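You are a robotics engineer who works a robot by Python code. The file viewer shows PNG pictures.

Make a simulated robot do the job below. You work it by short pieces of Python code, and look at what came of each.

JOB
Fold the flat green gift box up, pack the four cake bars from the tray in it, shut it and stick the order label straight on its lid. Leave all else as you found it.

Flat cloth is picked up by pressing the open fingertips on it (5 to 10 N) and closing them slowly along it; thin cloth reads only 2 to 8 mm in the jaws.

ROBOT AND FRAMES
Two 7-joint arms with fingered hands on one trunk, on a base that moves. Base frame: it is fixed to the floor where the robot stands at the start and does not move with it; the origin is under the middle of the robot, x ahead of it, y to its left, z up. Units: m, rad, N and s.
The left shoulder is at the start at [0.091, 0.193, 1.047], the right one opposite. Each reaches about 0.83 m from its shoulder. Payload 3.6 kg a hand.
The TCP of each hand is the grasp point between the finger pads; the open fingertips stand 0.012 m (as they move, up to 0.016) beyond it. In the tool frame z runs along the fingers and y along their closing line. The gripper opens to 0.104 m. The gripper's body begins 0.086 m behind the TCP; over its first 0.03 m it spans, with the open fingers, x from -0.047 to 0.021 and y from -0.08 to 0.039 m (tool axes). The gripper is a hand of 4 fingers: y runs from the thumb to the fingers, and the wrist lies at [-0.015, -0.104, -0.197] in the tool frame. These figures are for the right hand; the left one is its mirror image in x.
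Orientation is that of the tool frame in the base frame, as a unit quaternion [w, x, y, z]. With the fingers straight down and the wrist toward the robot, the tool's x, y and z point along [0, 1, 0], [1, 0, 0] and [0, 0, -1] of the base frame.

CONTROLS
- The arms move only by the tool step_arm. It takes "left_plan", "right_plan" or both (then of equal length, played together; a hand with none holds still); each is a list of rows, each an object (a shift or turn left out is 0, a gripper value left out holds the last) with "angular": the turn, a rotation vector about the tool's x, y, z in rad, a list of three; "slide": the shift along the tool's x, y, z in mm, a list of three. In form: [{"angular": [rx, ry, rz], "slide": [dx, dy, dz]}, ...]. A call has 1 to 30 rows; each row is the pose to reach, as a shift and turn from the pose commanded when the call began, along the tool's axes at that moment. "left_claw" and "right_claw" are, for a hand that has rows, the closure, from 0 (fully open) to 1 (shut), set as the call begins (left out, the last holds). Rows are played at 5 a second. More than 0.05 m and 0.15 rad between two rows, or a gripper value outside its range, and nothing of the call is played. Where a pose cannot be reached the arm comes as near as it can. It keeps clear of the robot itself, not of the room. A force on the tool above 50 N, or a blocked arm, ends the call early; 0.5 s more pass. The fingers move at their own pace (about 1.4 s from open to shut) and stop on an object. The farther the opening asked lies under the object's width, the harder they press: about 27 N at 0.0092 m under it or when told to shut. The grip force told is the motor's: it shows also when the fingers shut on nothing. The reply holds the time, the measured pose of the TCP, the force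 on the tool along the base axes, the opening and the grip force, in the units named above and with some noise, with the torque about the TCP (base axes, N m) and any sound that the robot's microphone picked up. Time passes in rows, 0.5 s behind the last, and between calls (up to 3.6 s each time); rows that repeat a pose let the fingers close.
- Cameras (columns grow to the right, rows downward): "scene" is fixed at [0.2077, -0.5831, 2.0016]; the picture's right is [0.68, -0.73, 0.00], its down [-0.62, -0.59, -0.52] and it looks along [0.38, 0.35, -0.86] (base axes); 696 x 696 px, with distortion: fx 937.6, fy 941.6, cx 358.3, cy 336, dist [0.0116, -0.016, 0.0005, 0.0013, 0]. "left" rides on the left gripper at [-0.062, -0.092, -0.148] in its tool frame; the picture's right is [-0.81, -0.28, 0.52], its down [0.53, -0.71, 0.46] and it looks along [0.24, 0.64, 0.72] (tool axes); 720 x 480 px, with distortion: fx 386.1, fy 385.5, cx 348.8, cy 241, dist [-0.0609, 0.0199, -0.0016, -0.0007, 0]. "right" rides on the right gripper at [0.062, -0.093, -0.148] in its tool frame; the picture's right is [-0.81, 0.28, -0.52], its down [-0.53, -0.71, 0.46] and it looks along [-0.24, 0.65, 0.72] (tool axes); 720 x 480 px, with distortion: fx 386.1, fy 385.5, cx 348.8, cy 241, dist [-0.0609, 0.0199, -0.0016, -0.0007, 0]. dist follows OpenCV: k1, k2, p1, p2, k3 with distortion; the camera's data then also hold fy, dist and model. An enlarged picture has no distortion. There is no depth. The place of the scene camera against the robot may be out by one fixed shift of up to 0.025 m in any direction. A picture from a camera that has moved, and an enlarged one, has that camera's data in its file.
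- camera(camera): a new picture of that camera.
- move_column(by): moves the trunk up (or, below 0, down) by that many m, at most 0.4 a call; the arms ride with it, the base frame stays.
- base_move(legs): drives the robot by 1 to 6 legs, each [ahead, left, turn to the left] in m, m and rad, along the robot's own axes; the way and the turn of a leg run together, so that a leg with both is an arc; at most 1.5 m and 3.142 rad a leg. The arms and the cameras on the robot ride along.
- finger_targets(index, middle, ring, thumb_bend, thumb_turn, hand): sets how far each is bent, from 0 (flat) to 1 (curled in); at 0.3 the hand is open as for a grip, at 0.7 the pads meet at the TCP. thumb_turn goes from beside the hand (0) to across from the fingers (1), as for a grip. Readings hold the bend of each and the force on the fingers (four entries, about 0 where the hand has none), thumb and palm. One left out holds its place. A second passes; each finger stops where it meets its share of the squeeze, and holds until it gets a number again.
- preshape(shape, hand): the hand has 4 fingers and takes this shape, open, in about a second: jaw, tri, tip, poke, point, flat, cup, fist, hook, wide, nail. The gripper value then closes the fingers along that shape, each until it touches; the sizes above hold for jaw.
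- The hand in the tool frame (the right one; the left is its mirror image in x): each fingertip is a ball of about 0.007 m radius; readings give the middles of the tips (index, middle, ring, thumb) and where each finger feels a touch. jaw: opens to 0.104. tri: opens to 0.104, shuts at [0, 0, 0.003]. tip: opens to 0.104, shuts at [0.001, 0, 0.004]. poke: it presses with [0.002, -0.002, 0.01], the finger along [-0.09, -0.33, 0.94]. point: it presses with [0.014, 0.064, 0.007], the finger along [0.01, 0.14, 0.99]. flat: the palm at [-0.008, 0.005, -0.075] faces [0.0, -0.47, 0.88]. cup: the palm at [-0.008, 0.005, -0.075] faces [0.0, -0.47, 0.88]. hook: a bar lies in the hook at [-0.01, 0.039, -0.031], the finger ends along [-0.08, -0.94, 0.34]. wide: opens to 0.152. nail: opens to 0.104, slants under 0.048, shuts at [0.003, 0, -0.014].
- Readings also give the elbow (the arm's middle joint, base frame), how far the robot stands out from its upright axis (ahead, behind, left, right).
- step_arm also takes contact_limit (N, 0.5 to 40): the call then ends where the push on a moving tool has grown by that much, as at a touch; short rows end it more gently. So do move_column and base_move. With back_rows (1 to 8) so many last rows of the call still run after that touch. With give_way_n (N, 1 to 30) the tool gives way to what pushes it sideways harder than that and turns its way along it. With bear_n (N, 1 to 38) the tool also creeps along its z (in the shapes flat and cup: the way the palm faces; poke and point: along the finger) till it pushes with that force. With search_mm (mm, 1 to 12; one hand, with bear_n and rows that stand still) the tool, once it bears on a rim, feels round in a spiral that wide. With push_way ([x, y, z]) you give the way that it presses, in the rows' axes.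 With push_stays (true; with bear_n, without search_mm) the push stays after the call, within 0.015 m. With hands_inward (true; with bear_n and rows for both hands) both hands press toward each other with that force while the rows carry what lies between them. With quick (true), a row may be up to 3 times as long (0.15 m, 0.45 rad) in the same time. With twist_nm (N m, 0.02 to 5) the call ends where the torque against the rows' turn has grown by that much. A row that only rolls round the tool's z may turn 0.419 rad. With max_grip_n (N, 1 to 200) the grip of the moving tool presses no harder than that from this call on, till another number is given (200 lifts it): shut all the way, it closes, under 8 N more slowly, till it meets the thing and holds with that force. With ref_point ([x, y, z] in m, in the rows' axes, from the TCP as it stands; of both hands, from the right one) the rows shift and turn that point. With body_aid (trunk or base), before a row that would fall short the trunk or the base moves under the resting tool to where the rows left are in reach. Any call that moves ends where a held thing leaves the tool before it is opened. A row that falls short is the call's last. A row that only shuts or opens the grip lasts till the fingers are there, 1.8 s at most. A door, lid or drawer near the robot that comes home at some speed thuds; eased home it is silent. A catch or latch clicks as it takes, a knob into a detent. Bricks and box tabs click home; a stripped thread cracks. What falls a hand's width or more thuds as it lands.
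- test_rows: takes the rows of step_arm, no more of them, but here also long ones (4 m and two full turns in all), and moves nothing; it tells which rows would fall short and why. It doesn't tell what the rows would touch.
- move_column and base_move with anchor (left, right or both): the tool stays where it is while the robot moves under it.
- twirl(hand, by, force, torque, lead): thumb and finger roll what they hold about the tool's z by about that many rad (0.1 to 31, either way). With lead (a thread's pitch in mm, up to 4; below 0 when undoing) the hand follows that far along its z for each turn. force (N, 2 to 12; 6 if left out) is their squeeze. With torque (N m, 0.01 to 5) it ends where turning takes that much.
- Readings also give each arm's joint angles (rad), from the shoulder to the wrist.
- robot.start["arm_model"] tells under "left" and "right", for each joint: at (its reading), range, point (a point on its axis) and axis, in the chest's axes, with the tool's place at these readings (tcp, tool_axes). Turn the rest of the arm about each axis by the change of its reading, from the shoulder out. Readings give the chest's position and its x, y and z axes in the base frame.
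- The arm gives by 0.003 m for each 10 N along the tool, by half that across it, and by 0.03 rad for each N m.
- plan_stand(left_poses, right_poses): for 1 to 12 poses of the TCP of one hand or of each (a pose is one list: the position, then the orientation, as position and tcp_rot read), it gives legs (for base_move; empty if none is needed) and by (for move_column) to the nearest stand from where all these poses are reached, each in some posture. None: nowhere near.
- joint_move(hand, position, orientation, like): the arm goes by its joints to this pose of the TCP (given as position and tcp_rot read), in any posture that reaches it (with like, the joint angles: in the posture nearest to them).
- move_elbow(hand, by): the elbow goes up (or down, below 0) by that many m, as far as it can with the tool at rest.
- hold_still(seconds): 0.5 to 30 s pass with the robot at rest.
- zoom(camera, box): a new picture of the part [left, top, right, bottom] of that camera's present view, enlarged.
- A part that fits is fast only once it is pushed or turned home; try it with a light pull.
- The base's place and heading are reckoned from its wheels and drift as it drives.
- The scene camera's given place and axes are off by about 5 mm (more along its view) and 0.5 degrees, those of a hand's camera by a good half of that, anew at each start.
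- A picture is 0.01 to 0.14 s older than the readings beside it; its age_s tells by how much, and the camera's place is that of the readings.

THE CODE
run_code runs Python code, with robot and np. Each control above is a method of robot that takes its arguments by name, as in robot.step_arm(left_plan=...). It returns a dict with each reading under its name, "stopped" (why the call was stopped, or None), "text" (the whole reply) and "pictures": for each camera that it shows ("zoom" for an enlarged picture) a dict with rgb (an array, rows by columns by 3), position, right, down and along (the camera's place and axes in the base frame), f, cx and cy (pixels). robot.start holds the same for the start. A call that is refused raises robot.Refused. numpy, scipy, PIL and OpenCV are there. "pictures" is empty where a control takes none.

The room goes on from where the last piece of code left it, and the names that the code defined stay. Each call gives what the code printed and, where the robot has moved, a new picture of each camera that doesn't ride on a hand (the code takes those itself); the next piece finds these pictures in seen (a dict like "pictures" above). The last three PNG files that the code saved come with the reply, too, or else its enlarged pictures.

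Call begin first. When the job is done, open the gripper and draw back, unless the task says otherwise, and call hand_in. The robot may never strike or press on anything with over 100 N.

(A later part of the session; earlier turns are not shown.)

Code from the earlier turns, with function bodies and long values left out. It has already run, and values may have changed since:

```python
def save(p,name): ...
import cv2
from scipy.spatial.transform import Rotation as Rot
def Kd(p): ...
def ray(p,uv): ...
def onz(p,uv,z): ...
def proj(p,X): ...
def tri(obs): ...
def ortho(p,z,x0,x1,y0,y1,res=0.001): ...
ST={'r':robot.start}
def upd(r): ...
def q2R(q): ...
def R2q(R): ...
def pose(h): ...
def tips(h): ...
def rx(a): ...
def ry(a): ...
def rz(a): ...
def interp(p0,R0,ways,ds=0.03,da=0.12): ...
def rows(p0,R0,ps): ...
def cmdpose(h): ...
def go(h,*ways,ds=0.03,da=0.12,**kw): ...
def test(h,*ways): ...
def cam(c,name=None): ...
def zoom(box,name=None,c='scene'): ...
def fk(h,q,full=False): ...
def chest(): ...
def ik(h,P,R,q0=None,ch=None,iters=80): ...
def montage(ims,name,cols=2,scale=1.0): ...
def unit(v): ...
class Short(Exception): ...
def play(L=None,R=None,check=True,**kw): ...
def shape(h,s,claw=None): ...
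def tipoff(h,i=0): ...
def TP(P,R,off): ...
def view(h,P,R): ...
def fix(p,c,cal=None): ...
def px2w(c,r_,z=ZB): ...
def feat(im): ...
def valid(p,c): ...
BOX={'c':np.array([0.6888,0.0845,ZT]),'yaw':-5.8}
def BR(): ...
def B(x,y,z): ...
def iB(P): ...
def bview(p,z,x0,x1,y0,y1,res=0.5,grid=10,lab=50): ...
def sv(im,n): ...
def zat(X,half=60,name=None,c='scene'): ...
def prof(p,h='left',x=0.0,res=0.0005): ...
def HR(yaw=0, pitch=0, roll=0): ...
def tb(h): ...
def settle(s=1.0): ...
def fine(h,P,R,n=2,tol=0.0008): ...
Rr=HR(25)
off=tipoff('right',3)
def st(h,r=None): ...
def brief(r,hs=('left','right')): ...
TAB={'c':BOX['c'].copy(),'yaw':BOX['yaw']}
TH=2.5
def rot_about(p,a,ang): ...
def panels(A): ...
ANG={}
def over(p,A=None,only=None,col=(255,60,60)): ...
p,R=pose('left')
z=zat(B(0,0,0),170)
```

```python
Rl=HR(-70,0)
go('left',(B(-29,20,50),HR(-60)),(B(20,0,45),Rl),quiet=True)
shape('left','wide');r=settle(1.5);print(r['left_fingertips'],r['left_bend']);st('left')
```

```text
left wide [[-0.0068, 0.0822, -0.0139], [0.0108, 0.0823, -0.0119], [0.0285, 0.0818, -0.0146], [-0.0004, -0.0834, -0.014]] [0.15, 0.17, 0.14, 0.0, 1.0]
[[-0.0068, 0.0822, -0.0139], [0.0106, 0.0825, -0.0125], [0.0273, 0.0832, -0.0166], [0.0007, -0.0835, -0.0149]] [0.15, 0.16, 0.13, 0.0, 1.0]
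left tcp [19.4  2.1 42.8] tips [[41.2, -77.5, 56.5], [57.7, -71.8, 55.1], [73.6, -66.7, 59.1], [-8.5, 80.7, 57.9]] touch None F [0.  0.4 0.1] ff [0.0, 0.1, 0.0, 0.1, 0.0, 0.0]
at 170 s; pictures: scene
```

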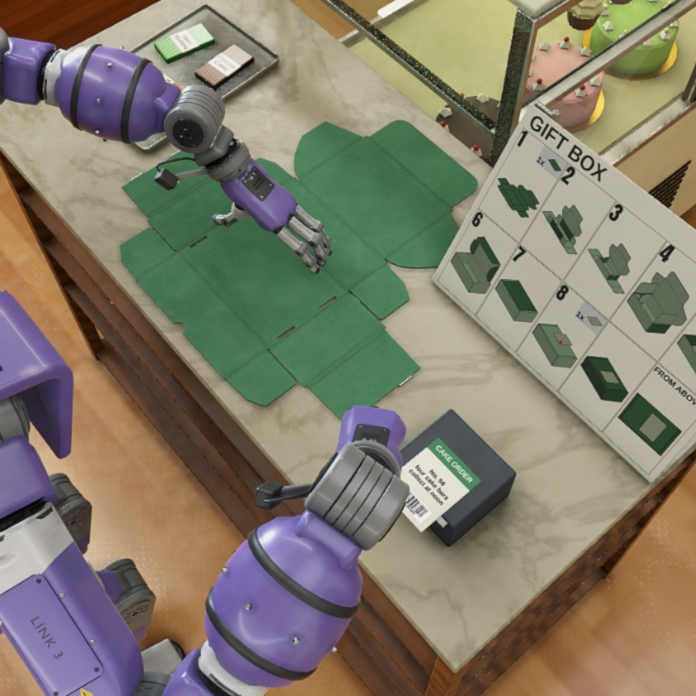

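```python
Rl=HR(-72,1.0)
go('left',(B(15,0,4),Rl),quiet=True)
r=go('left',(B(15,0,-8),Rl),ds=0.002,contact_limit=3)
r=play(L=[cmdpose('left')]*6,bear_n=6,push_stays=True)
p,R=pose('left')
r=play(L=[(p+BR()@[-0.003*i,0,0],R) for i in range(1,17)]+[(p+BR()@[-0.048,0,0],R)]*2,bear_n=6,push_stays=True)
z=zat(B(0,0,0),170);sv(bview(z,2.5,-220,170,-300,300,res=0.5),'a.png')
```

```text
off left [-0.0012 -0.0024  0.0038] ang 0.1
left tcp [14.  -2.5 -4.2] tips [[32.9, -82.5, 11.2], [49.5, -77.5, 9.8], [65.6, -72.9, 13.8], [-11.1, 77.4, 9.2]] touch [None, None, None, [-11.5, 77.5, 3.8]] F [-0.1  0.4  2.2] ff [0.0, 0.1, 0.1, 0.0, 1.8, 0.0]
   t 172.4 stopped: stopped in row 6 (left hand): the force on the tool changed by as much as was asked; the commanded pose now li 
left tcp [13.5 -1.5 -5.6] tips [[32.2, -81.6, 9.8], [49.3, -77.6, 9.2], [64.9, -72.1, 12.5], [-11.5, 78.4, 7.8]] touch [None, [48.6, -81.9, 2.5], None, [-11.9, 78.3, 2.0]] F [-1.1  0.6  4.6] ff [0.0, 1.5, 0.1, 0.0, 4.1, 0.0]
   t 173.8 stopped: None {'left_still pressing with': 6}
left tcp [-31.9  -1.7  -7. ] tips [[-13.4, -81.8, 8.6], [3.3, -78.5, 7.4], [19.3, -72.3, 11.3], [-57.8, 77.3, 6.7]] touch [None, [3.0, -82.6, 1.4], None, [-57.0, 77.0, 0.2]] F [2.2 0.  6.1] ff [0.0, 2.0, 0.0, 0.0, 3.5, 0.0]
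   t 177.7 stopped: None {'left_still pressing with': 6}
at 178 s; pictures: scene, a.png
```

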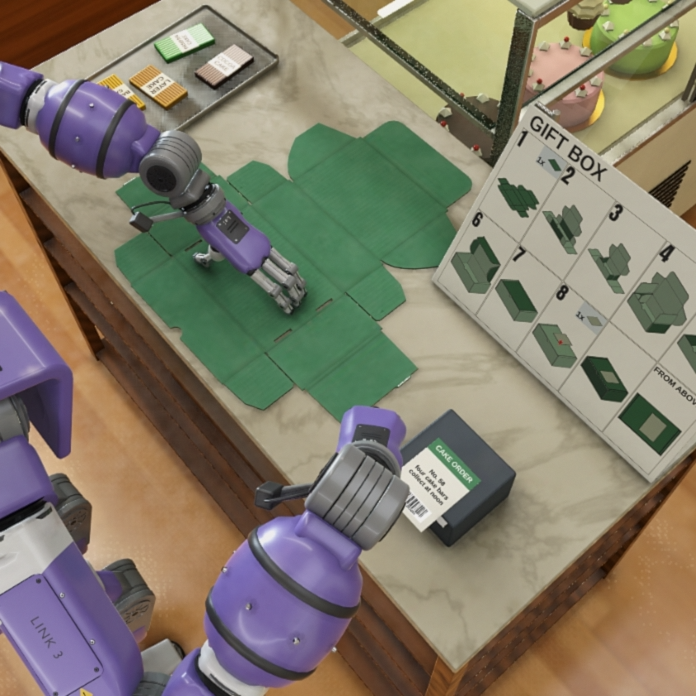

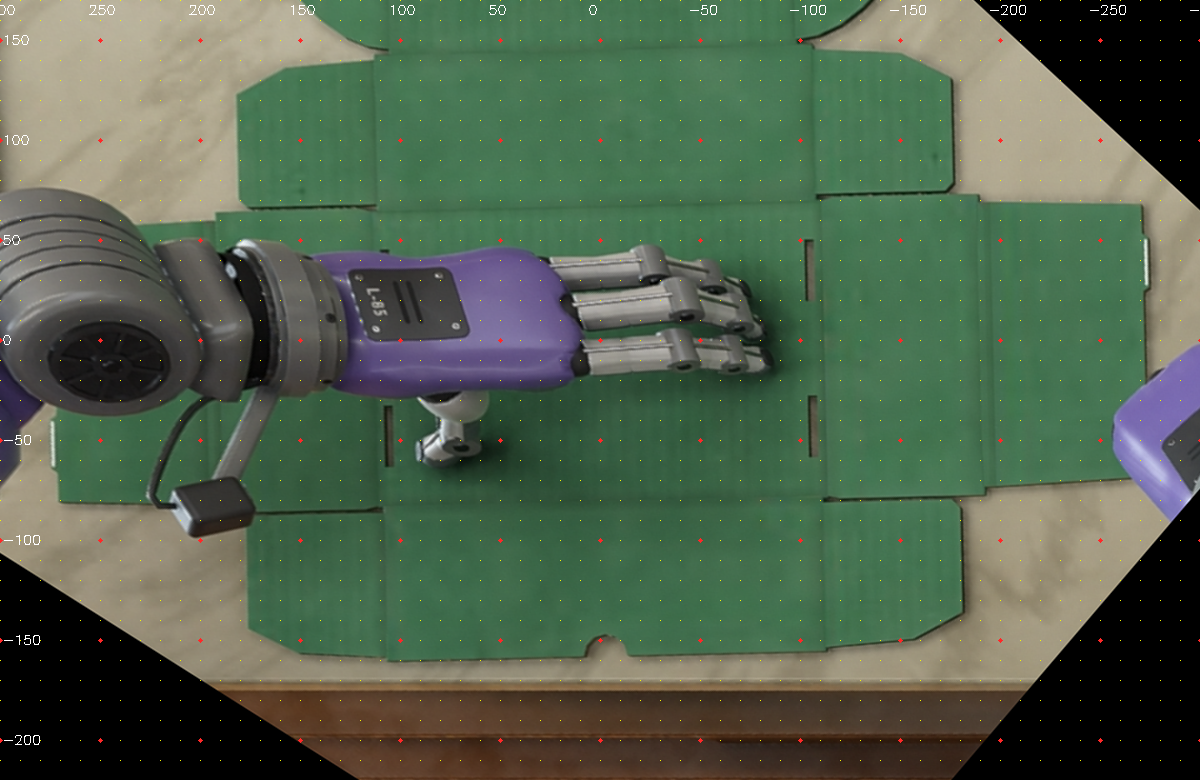

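```python
go('left',(B(-20,0,50),HR(-70)),quiet=True)
shape('left','jaw');r=upd(robot.finger_targets(hand='left',index=0.3,middle=0.3,ring=0.3,thumb_bend=0.3,thumb_turn=0.0));r=settle(1.5);print(r['left_fingertips'],r['left_bend'])
Rl=HR(-70,25);off=tipoff('left',1)
go('left',TP(B(35,-10,20),Rl,off))
r=go('left',TP(B(35,-10,5),Rl,off),ds=0.002,contact_limit=3)
r=play(L=[cmdpose('left')]*6,bear_n=6,push_stays=True)
p,R=pose('left')
r=play(L=[(p+BR()@[-0.003*i,0,0],R) for i in range(1,15)]+[(p+BR()@[-0.042,0,0],R)]*2,bear_n=6,push_stays=True)
z=zat(B(0,0,0),170);sv(bview(z,2.5,-220,170,-300,300,res=0.5),'a.png')
```

```text
left jaw [[-0.0063, 0.0604, 0.002], [0.0113, 0.0608, 0.003], [0.0278, 0.0657, -0.0025], [-0.001, -0.0599, 0.001]] [0.29, 0.29, 0.26, 0.3, 0.97]
[[-0.0056, 0.0592, 0.0036], [0.011, 0.0587, 0.0038], [0.0282, 0.0587, -0.0004], [-0.1033, -0.0386, -0.0607]] [0.3, 0.3, 0.3, 0.35, 0.17]
left tcp [ 7.1 36.7 -0.6] tips [[20.8, -17.0, 21.2], [36.2, -11.0, 20.8], [51.8, -3.4, 24.6], [-114.1, 55.6, 59.9]] touch None F [ 0.1 -0.5  0.7] ff [0.0, 0.0, 0.0, 0.1, 0.0, 0.0]
   t 183.6 stopped: None 
  off left [-0.0001  0.0006  0.0049] ang 0.7
left tcp [  5.8  38.3 -11.5] tips [[17.0, -10.7, 8.2], [33.6, -5.9, 10.6], [50.4, -1.5, 14.3], [-115.9, 57.4, 48.1]] touch [[17.9, -11.2, 2.8], [33.1, -8.5, 2.7], None, None] F [ 1.3 -0.5  3.8] ff [3.1, 0.7, 0.1, 0.0, 0.1, 0.0]
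   t 186.3 stopped: stopped in row 8 (left hand): the force on the tool changed by as much as was asked; the commanded pose now li 
left tcp [  8.2  37.3 -14.3] tips [[20.9, -15.2, 8.4], [36.6, -11.4, 6.8], [52.7, -2.2, 12.0], [-114.0, 56.1, 44.3]] touch [[20.7, -15.1, 1.1], [37.5, -15.2, 1.8], None, None] F [-0.1  1.   4.4] ff [0.3, 7.5, 0.1, 0.0, 0.0, 0.0]
   t 188.0 stopped: None {'left_still pressing with': 6}
  off left [-0.001  -0.0039 -0.0009] ang 0.2
left tcp [-34.4  33.3 -15.2] tips [[-19.9, -16.3, 7.1], [-5.7, -15.8, 6.8], [10.1, -6.3, 11.1], [-156.5, 52.5, 43.4]] touch [[-19.9, -17.5, 1.4], [-4.4, -18.3, 1.0], None, None] F [1.  0.8 8.2] ff [3.7, 5.1, 0.1, 0.0, 0.0, 0.0]
   t 191.7 stopped: None {'left_still pressing with': 6}
at 192 s; pictures: scene, a.png
```

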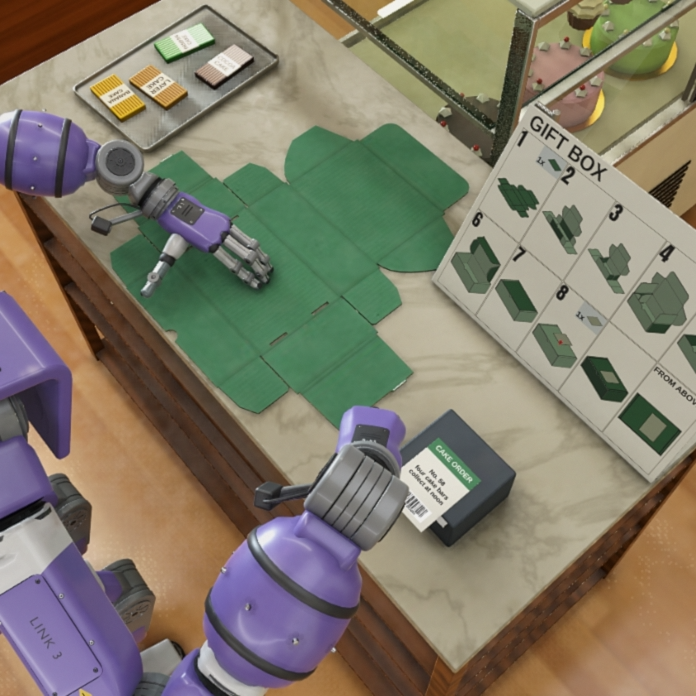

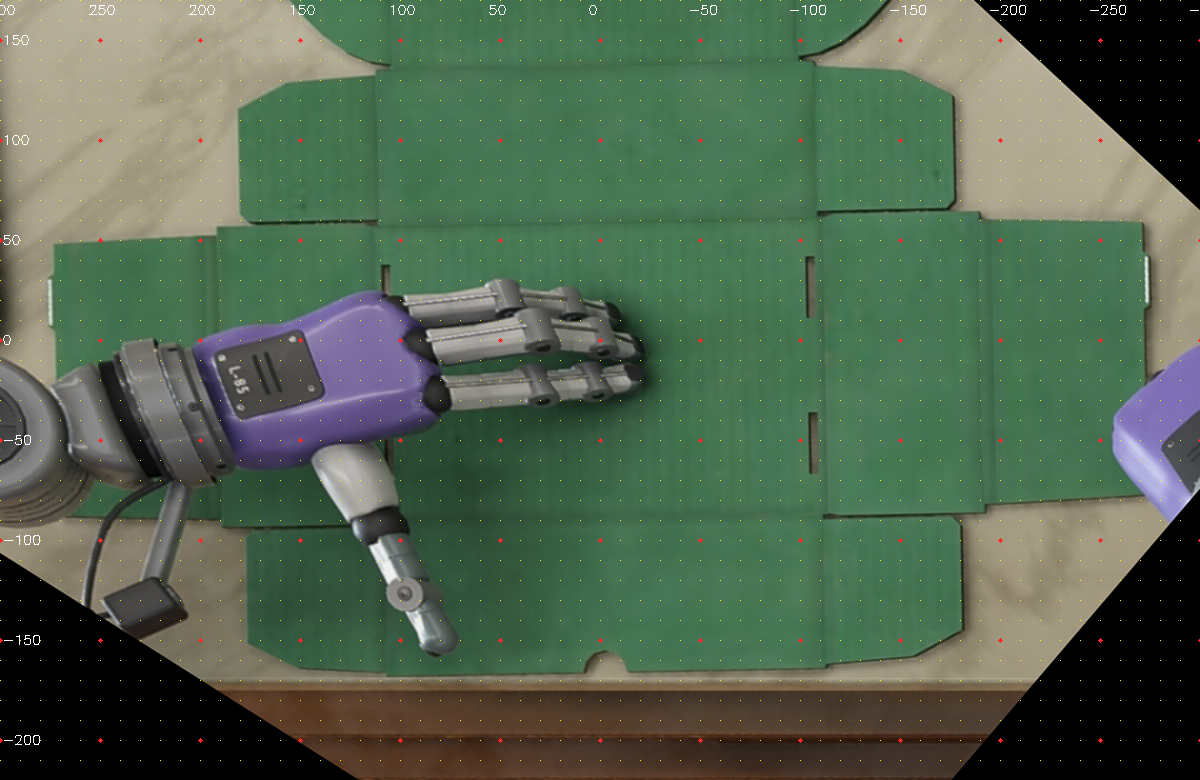

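```python
def setbox(dx,dy,dyaw):
    BOX['c']=B(dx,dy,0);BOX['yaw']+=dyaw
def T_(x,y,z): return TAB['c']+rz(TAB['yaw'])@np.array([x,y,z])/1000.
def iT(P): return ((np.asarray(P)-TAB['c'])@rz(TAB['yaw']))*1000
setbox(-14.7,-0.2,1.25)
sv(over(z),'a.png')
p,R=pose('left');go('left',(p+[0,0,0.06],R),quiet=True)
r=upd(robot.preshape(shape='poke',hand='left'));r=upd(robot.preshape(shape='poke',hand='right'));r=settle(2)
print(r['left_fingertips'],r['right_fingertips'])
def both(Lw,Rw,ds=0.03,da=0.12,**kw):
    a=interp(*cmdpose('left'),Lw,ds,da);b=interp(*cmdpose('right'),Rw,ds,da)
    if len(Lw)==len(Rw):
        a=[];b=[];pl=cmdpose('left');pr=cmdpose('right')
        for wl,wr in zip(Lw,Rw):
            n=max(len(interp(*pl,[wl],ds,da)),len(interp(*pr,[wr],ds,da)))
            for lst,p0,w in((a,pl,wl),(b,pr,wr)):
                rv=Rot.from_matrix(p0[1].T@w[1]).as_rotvec()
                lst+=[(p0[0]+(w[0]-p0[0])*i/n,p0[1]@Rot.from_rotvec(rv*i/n).as_matrix()) for i in range(1,n+1)]
            pl,pr=wl,wr
    return play(L=a,R=b,**kw)
Rl=HR(-10,15);Rr=HR(10,15);ol=tipoff('left');orr=tipoff('right')
both([TP(B(86,230,70),Rl,ol),TP(B(86,230,22),Rl,ol)],[TP(B(86,-230,110),Rr,orr),TP(B(86,-230,22),Rr,orr)])
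```

```text
[[-0.0029, 0.0005, 0.0029], [0.0094, -0.0037, -0.0474], [0.0251, -0.0075, -0.0555], [-0.0061, -0.0028, -0.0408]] [[0.003, -0.0001, 0.0028], [-0.0083, -0.0031, -0.0458], [-0.0248, -0.0064, -0.0555], [0.0063, -0.0028, -0.041]]
left tcp [ 86.4 234.   24.4] tips [[87.1, 230.9, 21.7], [73.6, 245.4, 69.5], [69.5, 262.7, 76.0], [72.1, 230.5, 63.1]] touch None F [-0.4 -0.1  0.2] ff [0.0, 0.0, 0.0, 0.0, 0.1, 0.0]
right tcp [  85.1 -230.3   24.5] tips [[85.2, -227.2, 21.8], [72.0, -241.0, 68.0], [69.3, -258.3, 76.5], [70.9, -226.4, 63.4]] touch None F [-0.2  0.4 -0.2] ff [0.0, 0.1, 0.1, 0.0, 0.0, 0.0]
   t 200.9 stopped: None
at 201 s; pictures: scene, a.png
```

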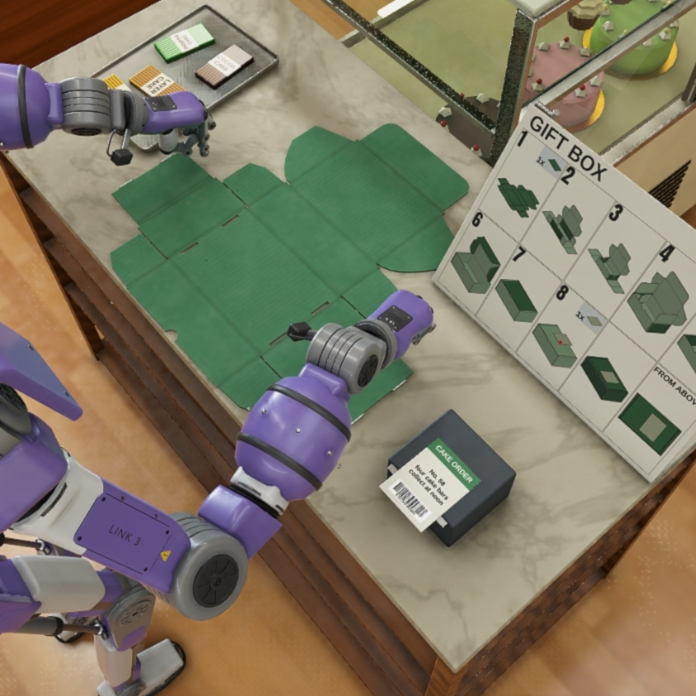

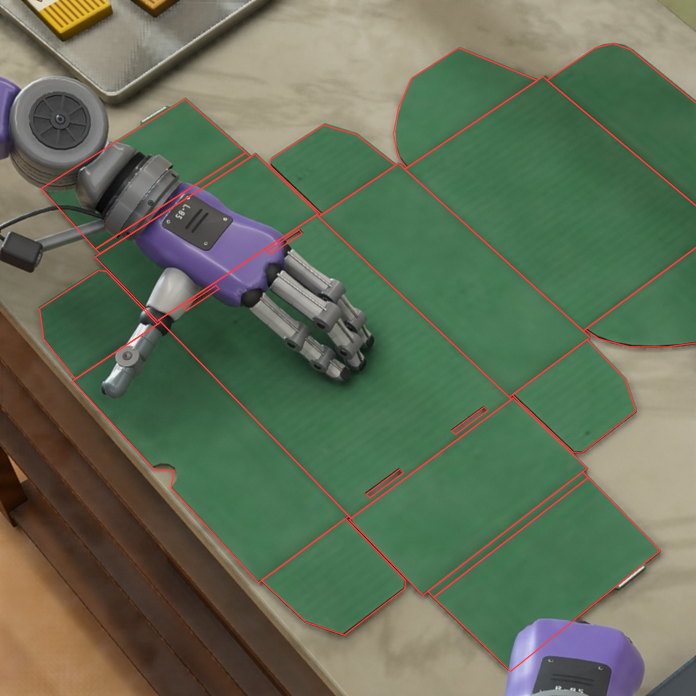

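```python
both([TP(B(86,230,11),Rl,ol)],[TP(B(86,-230,11),Rr,orr)],quiet=True)
r=play(L=[cmdpose('left')]*8,R=[cmdpose('right')]*8,bear_n=1.5)
pl,_=pose('left');pr,_=pose('right');xt=rz(TAB['yaw'])@[1,0,0]
dl=iT(tips('left')[0])[0]-27;dr=iT(tips('right')[0])[0]-27
r=play(L=[(pl-xt*dl/1000*i/16,Rl) for i in range(1,17)],R=[(pr-xt*dr/1000*i/16,Rr) for i in range(1,17)],bear_n=1.5)
pl,_=pose('left');pr,_=pose('right')
both([(pl+xt*0.005+[0,0,0.08],Rl)],[(pr+xt*0.005+[0,0,0.08],Rr)],quiet=True)
z=zat(B(0,0,0),170);sv(bview(z,2.5,-220,170,-300,300,res=0.5),'a.png')
```

```text
off right [-0.0005 -0.0003 -0.0049] ang 0.2
left tcp [ 84.6 232.9   8.5] tips [[84.8, 229.4, 5.7], [71.7, 244.1, 53.6], [67.3, 261.3, 60.0], [70.4, 229.1, 47.1]] touch [[89.5, 226.8, -1.8], None, None, None] F [-0.2 -0.2  0.8] ff [2.6, 0.0, 0.0, 0.1, 0.1, 0.0]
right tcp [  85.8 -234.6    9. ] tips [[85.9, -231.6, 6.3], [72.6, -245.3, 52.4], [69.8, -262.5, 61.0], [71.7, -230.6, 47.9]] touch [[91.2, -228.8, -1.0], None, None, None] F [ 0.  -0.1  0.1] ff [1.2, 0.0, 0.1, 0.0, 0.1, 0.0]
   t 203.4 stopped: None 
left tcp [ 46.6 233.8   9.9] tips [[51.8, 231.5, 6.8], [34.1, 245.1, 55.1], [29.9, 262.3, 61.6], [31.6, 230.0, 48.5]] touch [[56.6, 228.2, -0.5], None, None, None] F [0.8 0.6 2.7] ff [2.9, 0.1, 0.0, 0.0, 0.0, 0.0]
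right tcp [  37.  -234.3    8.6] tips [[38.4, -231.9, 6.2], [23.9, -245.0, 52.1], [21.2, -262.2, 60.6], [22.8, -230.4, 47.5]] touch [[39.8, -229.5, -0.4], None, None, None] F [ 0.3 -0.1  1.5] ff [2.3, 0.0, 0.0, 0.0, 0.0, 0.0]
   t 207.1 stopped: None
at 208 s; pictures: scene, a.png
```

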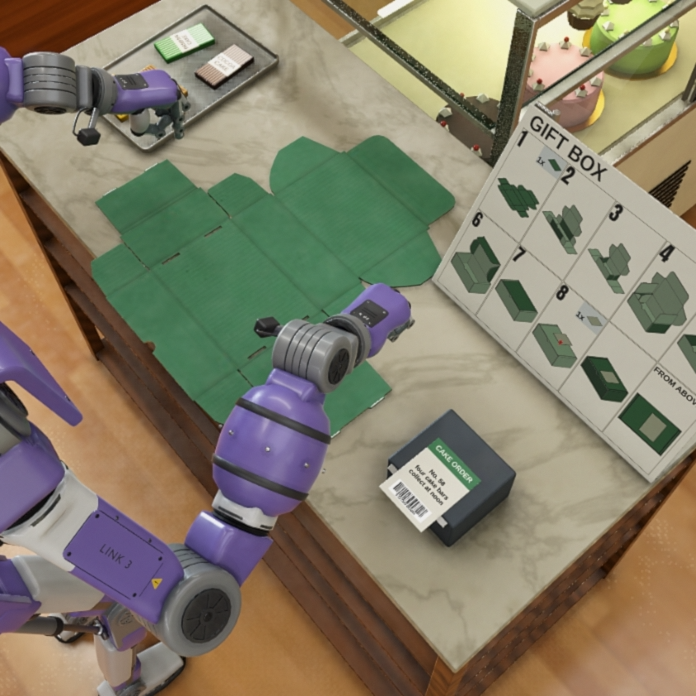

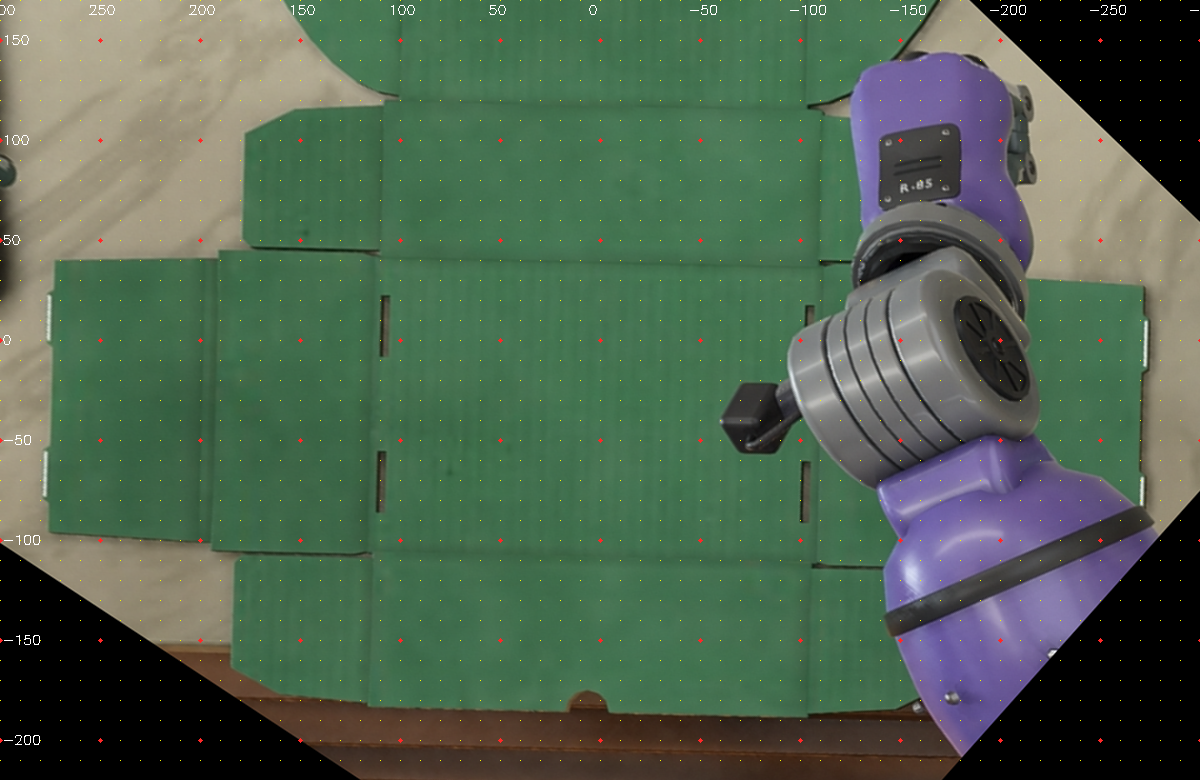

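```python
setbox(-34.2,2.4,-1.45)
def thumbscoop(h):
    shape(h,'nail',0.6);settle(1.0);r=upd(robot.finger_targets(index=1.0,middle=1.0,ring=1.0,hand=h));r=settle(1.2);print(r[h+'_fingertips'])
def hold(h,x,y,R,n=8,z0=60):
    go(h,(B(x,y,z0),R),(B(x,y,22),R),quiet=True)
    go(h,(B(x,y,6),R),ds=0.002,contact_limit=3,quiet=True)
    return play(**{h[0].upper():[cmdpose(h)]*8},bear_n=n,push_stays=True)
upd(robot.preshape(shape='jaw',hand='left'))
go('right',(B(-100,-260,120),HR(25)),quiet=True)
hold('left',15,20,HR(-60,2))
thumbscoop('right');off=tipoff('right',3);Rr=HR(20)
print(ik('right',*TP(B(-175,-50,-18),Rr,off)))
go('right',TP(B(-175,-50,40),Rr,off),TP(B(-172,-50,-12),Rr,off))
cam('right','right.png');
```

```text
left tcp [17.2 19.  11.8] tips [[41.5, -35.5, 11.0], [56.1, -26.6, 9.7], [70.6, -19.0, 13.5], [-12.7, 72.0, 8.6]] touch [None, [56.0, -30.1, 2.7], None, [-12.6, 71.7, 2.3]] F [-0.3 -0.3  6.6] ff [0.0, 3.4, 0.0, 0.1, 3.0, 0.0]
   t 217.5 stopped: None {'left_still pressing with': 8}
right nail [[0.0007, 0.0274, -0.0131], [-0.0083, -0.0031, -0.0458], [-0.0248, -0.0064, -0.0555], [0.0015, -0.0291, -0.0143]] [0.63, 0.93, 0.95, 0.42, 1.0]
[[0.0048, -0.0079, -0.0557], [-0.0095, -0.0063, -0.0574], [-0.0246, -0.0102, -0.0636], [0.0015, -0.0291, -0.0143]]
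(array([ 0.1301,  0.3369, -0.7712,  2.1706, -0.189 , -1.2412,  0.5127]), np.float64(3.500729014725299e-05), 0.3426211550595557)
Traceback (most recent call last):
  File "code30", line 13, in <module>
    go('right',TP(B(-175,-50,40),Rr,off),TP(B(-172,-50,-12),Rr,off))
    ~~^^^^^^^^^^^^^^^^^^^^^^^^^^^^^^^^^^^^^^^^^^^^^^^^^^^^^^^^^^^^^^
  File "code6", line 62, in go
    return play(**{h[0].upper():ps},**kw)
  File "code13", line 10, in play
    if 'every row is in reach' not in t: raise Short(t)
                                         ^^^^^^^^^^^^^^
Short: right hand would fall short: row 4 (row 4: joint 4 at its end (1 is at the shoulder); short by 0.027 m and 0.017 rad; another posture of the arm reaches the last pose; with body_aid the robot looks for a place from which the rows are in reach)
right fingertips at the last pose, as now bent (base frame): [[0.484, 0.068, 0.87], [0.488, 0.053, 0.871], [0.488, 0.038, 0.877], [0.464, 0.059, 0.829]]
at 224 s; pictures: scene
```

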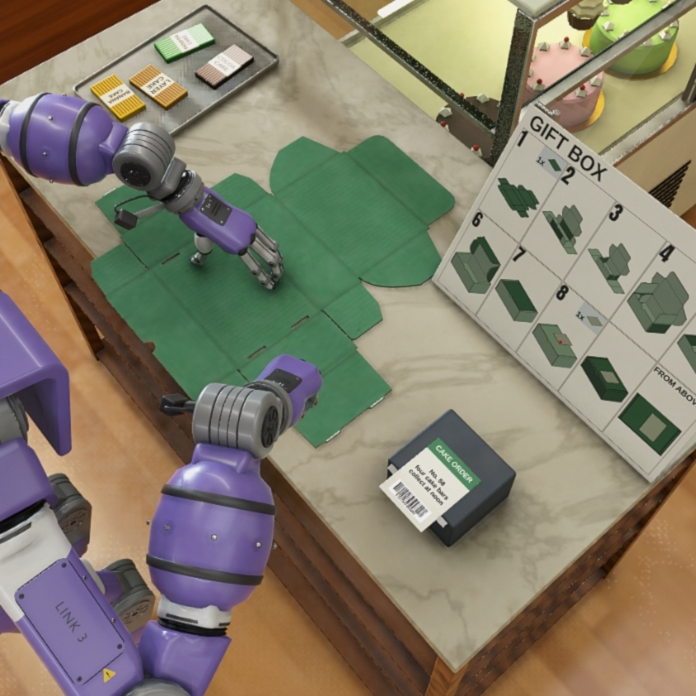

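```python
go('right',TP(B(-110,-200,45),Rr,off),TP(B(-130,-60,35),Rr,off),TP(B(-174,-50,25),Rr,off),TP(B(-172,-50,-12),Rr,off))
cam('right','right.png');
```

```text
off right [-0.001   0.0003  0.0045] ang 0.8
right tcp [-145.1  -41.3  -21.8] tips [[-152.3, -38.3, 35.4], [-150.0, -52.8, 36.2], [-147.2, -68.1, 41.7], [-173.2, -49.9, -7.9]] touch [None, [-122.6, -43.5, 2.9], None, None] F [-1.1 -1.7 11.6] ff [0.1, 12.2, 0.0, 0.1, 0.1, 0.0]
   t 227.3 stopped: None {'left_still pressing with': 8}
at 227 s; pictures: scene, right.png
```

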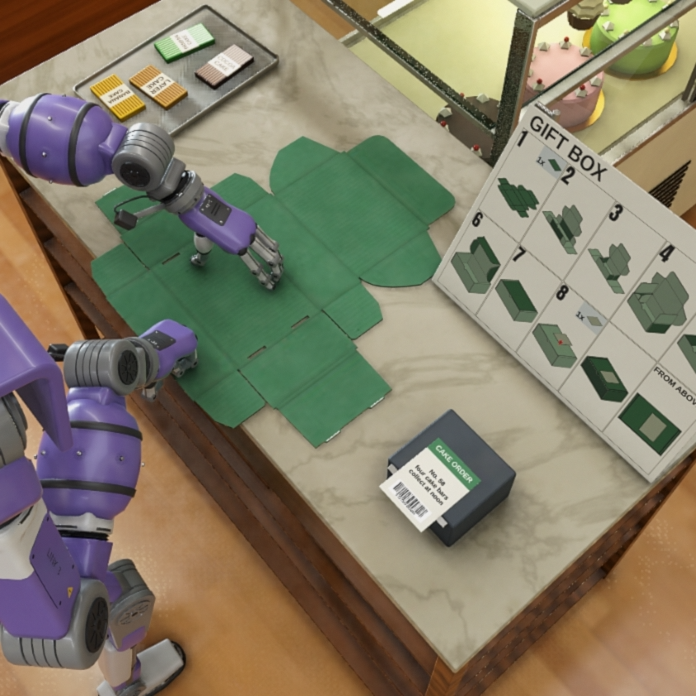

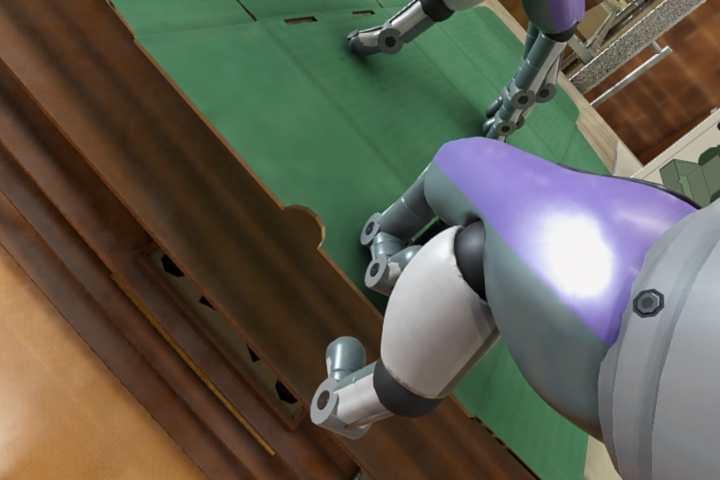

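```python
Rr=HR(30,22)
go('right',TP(B(-174,-50,10),HR(20),off),TP(B(-174,-50,5),Rr,off),TP(B(-170,-50,-14),Rr,off))
fine('right',*TP(B(-170,-50,-14),Rr,off))
go('right',TP(B(-141,-50,-14),Rr,off),ds=0.01)
cam('right','right.png');
```

```text
right tcp [-143.3  -33.9  -16.6] tips [[-168.6, -42.5, 34.6], [-162.7, -56.4, 33.4], [-160.0, -72.0, 38.4], [-172.1, -48.8, -14.4]] touch None F [-0.  -0.5 -0.3] ff [0.0, 0.0, 0.0, 0.0, 0.1, 0.0]
   t 229.0 stopped: None {'left_still pressing with': 8}
right tcp [-113.1  -36.1  -17.6] tips [[-138.4, -44.7, 33.6], [-131.9, -57.5, 33.0], [-129.8, -74.1, 37.5], [-141.9, -51.0, -15.3]] touch None F [ 0.7 -0.4  0. ] ff [0.0, 0.1, 0.0, 0.0, 0.1, 0.1]
   t 231.7 stopped: None {'left_still pressing with': 8}
at 232 s; pictures: scene, right.png
```

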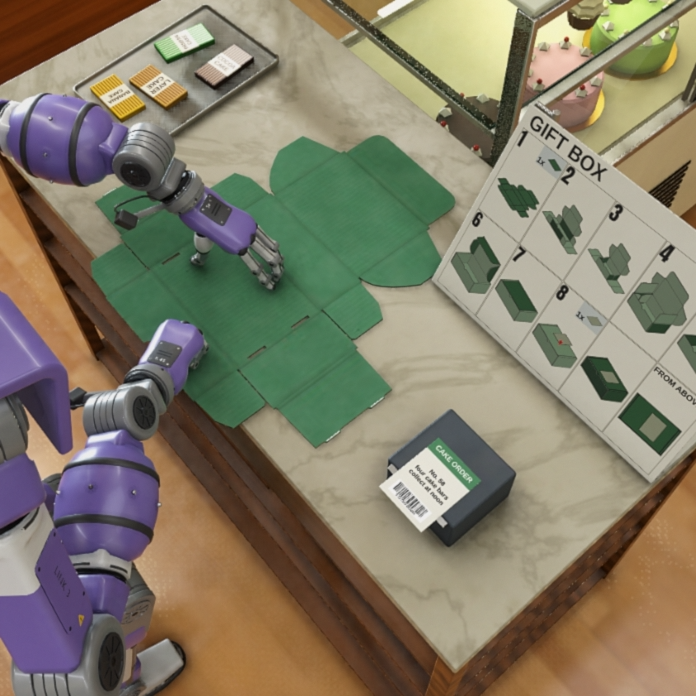

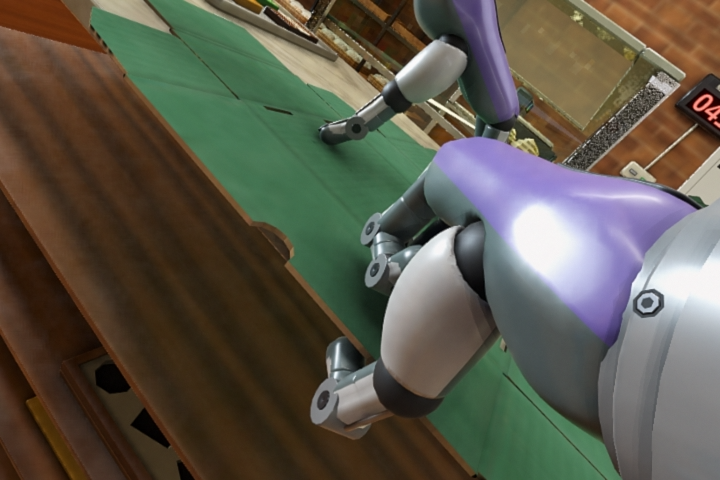

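```python
def arcF(th,y,r=66,n=8.3):
    t=np.radians(th);return B(-73.5-r*np.cos(t)-n*np.sin(t),y,1.25+r*np.sin(t)-n*np.cos(t))
def sweep(h,ps,hold=2,**kw):
    return play(**{h[0].upper():ps+[ps[-1]]*hold},**kw)
for a,b in((-5,15),(15,30),(30,45)):
    sweep('right',[TP(arcF(t,-50),Rr,off) for t in np.linspace(a,b,5)])
p1=fix(cam('right'),'right')
sweep('right',[TP(arcF(t,-50),Rr,off) for t in np.linspace(45,0,9)])
p2=fix(cam('right'),'right')
montage([over(p1,{'F':45},['F','EFl','base']),over(p2,{'F':20},['F','EFl','base'])],'m.png')
```

```text
right tcp [-110.7  -34.4    7.4] tips [[-135.5, -43.0, 58.9], [-129.9, -56.5, 57.9], [-126.8, -72.5, 62.5], [-140.2, -49.0, 9.9]] touch [None, None, None, [-138.5, -48.7, 15.5]] F [-2.2 -1.4 -2.3] ff [0.1, 0.0, 0.0, 0.0, 3.6, 0.0]
   t 233.2 stopped: None {'left_still pressing with': 8}
right tcp [-103.5  -35.    24.6] tips [[-128.4, -43.4, 76.1], [-122.8, -56.8, 75.1], [-119.8, -72.9, 79.8], [-133.0, -49.6, 27.0]] touch [None, None, None, [-130.9, -50.0, 31.6]] F [-3.1 -0.7 -3.4] ff [0.0, 0.0, 0.0, 0.0, 4.9, 0.0]
   t 235.0 stopped: None {'left_still pressing with': 8}
right tcp [-94.  -35.6  40.4] tips [[-119.0, -44.1, 91.9], [-113.4, -57.6, 90.9], [-110.4, -73.7, 95.5], [-123.6, -50.1, 42.8]] touch [None, None, None, [-120.0, -51.2, 46.0]] F [-3.6 -1.6 -3.5] ff [0.0, 0.0, 0.1, 0.0, 4.6, 0.0]
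   t 236.8 stopped: None {'left_still pressing with': 8}
right tcp [-108.6  -34.5   -8.3] tips [[-133.5, -42.9, 43.2], [-127.9, -56.4, 42.2], [-125.0, -72.5, 46.9], [-136.9, -50.0, -5.4]] touch None F [ 0.1  0.3 -0.1] ff [0.0, 0.1, 0.0, 0.0, 0.0, 0.0]
   t 239.5 stopped: None {'left_still pressing with': 8}
at 239 s; pictures: scene, m.png
```

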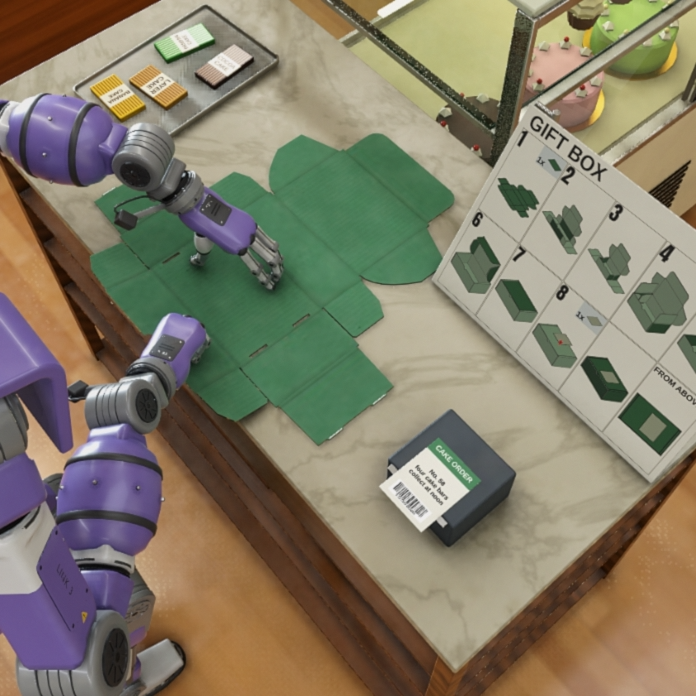

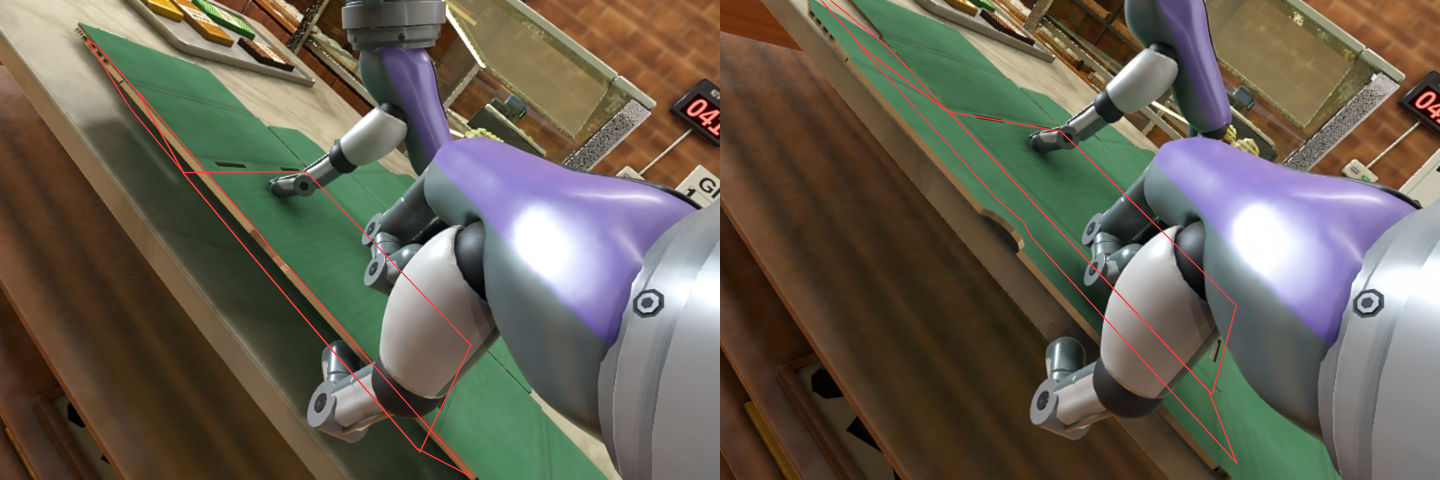

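```python
from scipy.optimize import brentq
def chain(base,tip,Ls,k,nrm):
    base=np.array(base,float);d=tip-base;D=np.linalg.norm(d);e1=d/D;e2=unit(nrm-e1*(nrm@e1))
    def pts(a):
        an=np.array([0,a,a*(1+k)]);return np.r_[[[0,0]],np.cumsum(np.c_[np.cos(an),-np.sin(an)]*np.array(Ls)[:,None],0)]
    a=0 if D>=sum(Ls) else (brentq(lambda a:np.linalg.norm(pts(a)[-1])-D,0,2.1) if np.linalg.norm(pts(2.1)[-1])<D else 2.1)
    q=pts(a);ph=-np.arctan2(q[-1,1],q[-1,0]);q=q@np.array([[np.cos(ph),np.sin(ph)],[-np.sin(ph),np.cos(ph)]])*D/np.linalg.norm(q[-1])
    return base+q[:,:1]*e1+q[:,1:]*e2
def handmodel(h,ft=None):
    ft=np.array(ST['r'][h+'_fingertips'] if ft is None else ft)*1000.;m=np.array([1 if h=='right' else -1,1,1.]);ft=ft*m
    S=[];N=[]
    def cap(a,b,r,n,r2=None):
        a=np.array(a,float);b=np.array(b,float);k=int(np.linalg.norm(b-a)/5)+2
        for t in np.linspace(0,1,k): S.append(np.r_[(a+(b-a)*t)*m,r+(0 if r2 is None else (r2-r)*t)]);N.append(n)
    for i,(mc,Ls) in enumerate((((10,31,-82),(46.5,25.3,17.7)),((-10,33,-83),(52,29,17.5)),((-30,31,-84),(47,26,17.5)))):
        d=ft[i]-mc;q=chain(mc,ft[i],Ls,0.55,np.array([0,d[2],-d[1]]))
        for j in range(3): cap(q[j],q[j+1],(8.5,8,7.5)[j],'f%d%d'%(i,j),(8.5,8,7)[j])
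        cap((-15+(mc[0]+10)*0.7,-45,-117),(mc[0],24,-87),16,'palm',12)
    tb_=np.array([8,-30,-95.]);d=ft[3]-tb_
    q=chain(tb_,ft[3],(45,34,22.6),1.3,np.array([0.3,-1,0.2]) if abs(d[0])>45 and d[1]<40 else np.array([0.05,-d[2],d[1]])/np.linalg.norm(d))
    for j in range(3): cap(q[j],q[j+1],(16,9,8)[j],'t%d'%j,(12,8.5,7)[j])
    cap((-15,-62,-140),(-15,-80,-165),34,'flange');cap((-15,-104,-197),(-15,-104,-197),52,'wrist');cap((66,-103,-159),(30,-75,-140),21,'cam',8)
    return np.array(S),np.array(N)
def hw(h,P,R,hm=None):
    S,N=hm if hm is not None else handmodel(h)
    return iB(P+S[:,:3]@R.T/1000),S[:,3],N
def dpoly(C,poly):
    n=unit(np.cross(poly[1]-poly[0],poly[-1]-poly[0]));e1=unit(poly[1]-poly[0]);e2=np.cross(n,e1)
    q=np.c_[(poly-poly[0])@e1,(poly-poly[0])@e2];c=np.c_[(C-poly[0])@e1,(C-poly[0])@e2];hh=(C-poly[0])@n
    a=q;b=np.roll(q,-1,0);ab=b-a
    t=np.clip(((c[:,None]-a)*ab).sum(2)/(ab**2).sum(1),0,1);de=np.linalg.norm(c[:,None]-(a+t[...,None]*ab),axis=2).min(1)
    ins=(((a[:,1]>c[:,1:])!=(b[:,1]>c[:,1:]))&(c[:,:1]<a[:,0]+(c[:,1:]-a[:,1])*ab[:,0]/(ab[:,1]+1e-12))).sum(1)%2==1
    return np.hypot(hh,np.where(ins,0,de))-TH/2
EXTRA={}
def clear(h,P,R,A=None,hm=None,other=None,lim=6,skip=()):
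    C,r,N=hw(h,P,R,hm);out=[]
    def rep(n,d):
        for g in np.unique(N[d<lim]):
            if (g,n) not in skip: out.append((str(g),n,round(float(d[N==g].min()),1)))
    for n,poly in list(panels(ANG if A is None else A).items())+[(k,iB(v)) for k,v in EXTRA.items()]:
        if not n.startswith('slot'): rep(n,dpoly(C,poly)-r)
    Ct=iT(BOX['c']+C@BR().T/1000);rep('table',np.hypot(np.maximum(Ct[:,2],0),np.maximum(-172-Ct[:,0],0))-r)
    o='left' if h=='right' else 'right'
    C2,r2,N2=hw(o,*pose(o)) if other is None else other
    rep('otherhand',(np.linalg.norm(C[:,None]-C2,axis=2)-r2).min(1)-r-5)
    return out
def drawhand(im,p,h,P=None,R=None,hm=None):
    if P is None:P,R=pose(h)
    C,r,N=hw(h,P,R,hm);W=BOX['c']+C@BR().T/1000;uv=proj(p,W);dep=(W-p['position'])@p['along']
    for (u,v),rr,d in zip(uv,r,dep):
        if d>0.02: cv2.circle(im,(int(u),int(v)),int(rr/1000*p['f']/d),(255,255,0),1)
    return im
z=zat(B(-80,0,60),150);im=over(z,{'F':12});drawhand(im,z,'left');drawhand(im,z,'right');sv(im,'a.png')
print(clear('right',*pose('right'),{'F':12},lim=15));print(clear('left',*pose('left'),{'F':12},lim=8))
z2=zat(B(0,0,0),170);sv(bview(z2,2.5,-170,170,-300,300,res=0.5),'b.png')
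```

```text
[('f01', 'F', 9.6), ('f02', 'F', 10.1), ('f10', 'F', 14.8), ('f11', 'F', 8.1), ('f12', 'F', 8.6), ('f21', 'F', 13.7), ('f22', 'F', 14.2), ('t0', 'F', 11.6), ('t1', 'F', 7.0), ('t2', 'F', 11.5), ('t2', 'table', 7.0)]
[('f02', 'base', 2.1), ('f12', 'base', 1.2), ('f22', 'base', 4.7), ('t2', 'base', 0.7), ('f22', 'K', 5.3), ('f02', 'table', 4.6), ('f12', 'table', 3.7), ('f22', 'table', 7.2), ('t2', 'table', 3.2)]
at 239 s; pictures: a.png, b.png
```

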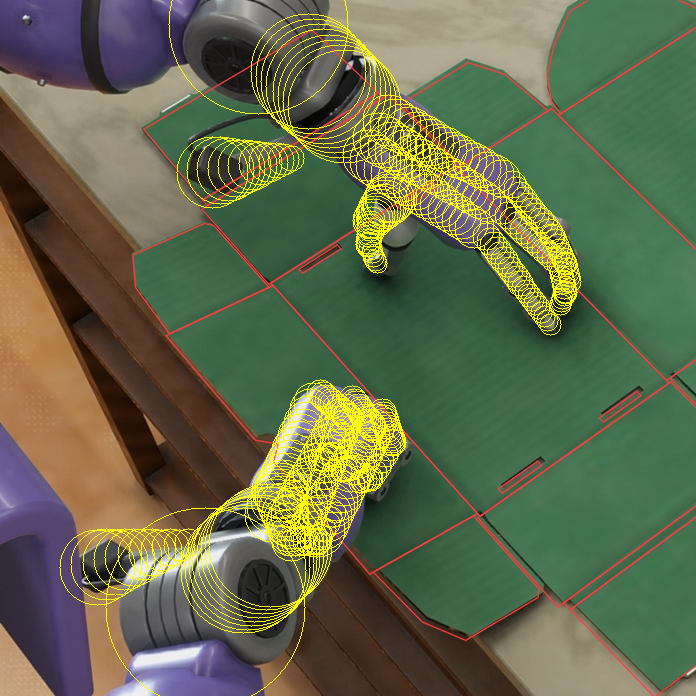

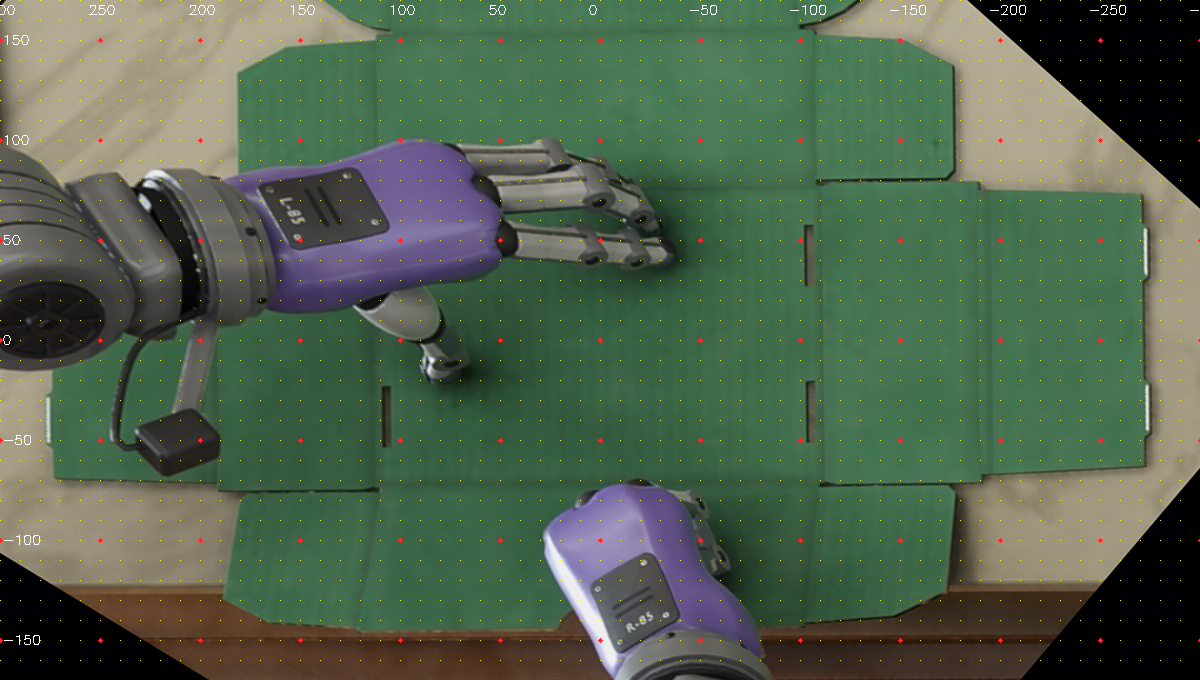

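```python
setbox(2.3,1.0,0.6);ANG={'F':10}
Rl=HR(-88,2);PL=B(-12,35,12)
oth=hw('left',PL,Rl)
for t in(10,45,70,90,105,118):
    Rr=HR(*np.array([25,22])+np.array([-10,13])*t/118)
    print(t,clear('right',*TP(arcF(t,-70),Rr,off),{'F':t},other=oth),clear('left',PL,Rl,{'F':t},skip=[],lim=4,other=hw('right',*TP(arcF(t,-70),Rr,off)))[4:],ik('right',*TP(arcF(t,-70),Rr,off))[1:])
print(ik('left',PL,Rl))
```

```text
10 [('t1', 'F', 3.8), ('t2', 'F', -0.4)] [('f12', 'table', 3.1)] (np.float64(1.338851193574664e-07), 0.3137678825857231)
45 [('t2', 'F', -0.5)] [('f12', 'table', 3.1)] (np.float64(2.1746931602107194e-07), 0.22780308929643844)
70 [('t2', 'F', -0.4)] [('f12', 'table', 3.1)] (np.float64(2.2420235956236957e-07), 0.22302413297280044)
90 [('t2', 'F', -0.3)] [('f12', 'table', 3.1)] (np.float64(1.9398072528461364e-07), 0.2571017190476632)
105 [('t2', 'F', -0.1)] [('f12', 'table', 3.1)] (np.float64(1.5966355025497063e-07), 0.3028982137147289)
118 [('t2', 'F', 0.0)] [('f12', 'table', 3.1)] (np.float64(1.2693293914603555e-07), 0.35434656622662253)
(array([ 1.0272,  0.6681, -1.0714,  1.6195,  1.4446, -1.0256, -0.8778]), np.float64(8.236262150869967e-06), 0.8938016079263342)
at 239 s; pictures: none, as the robot has not moved
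```

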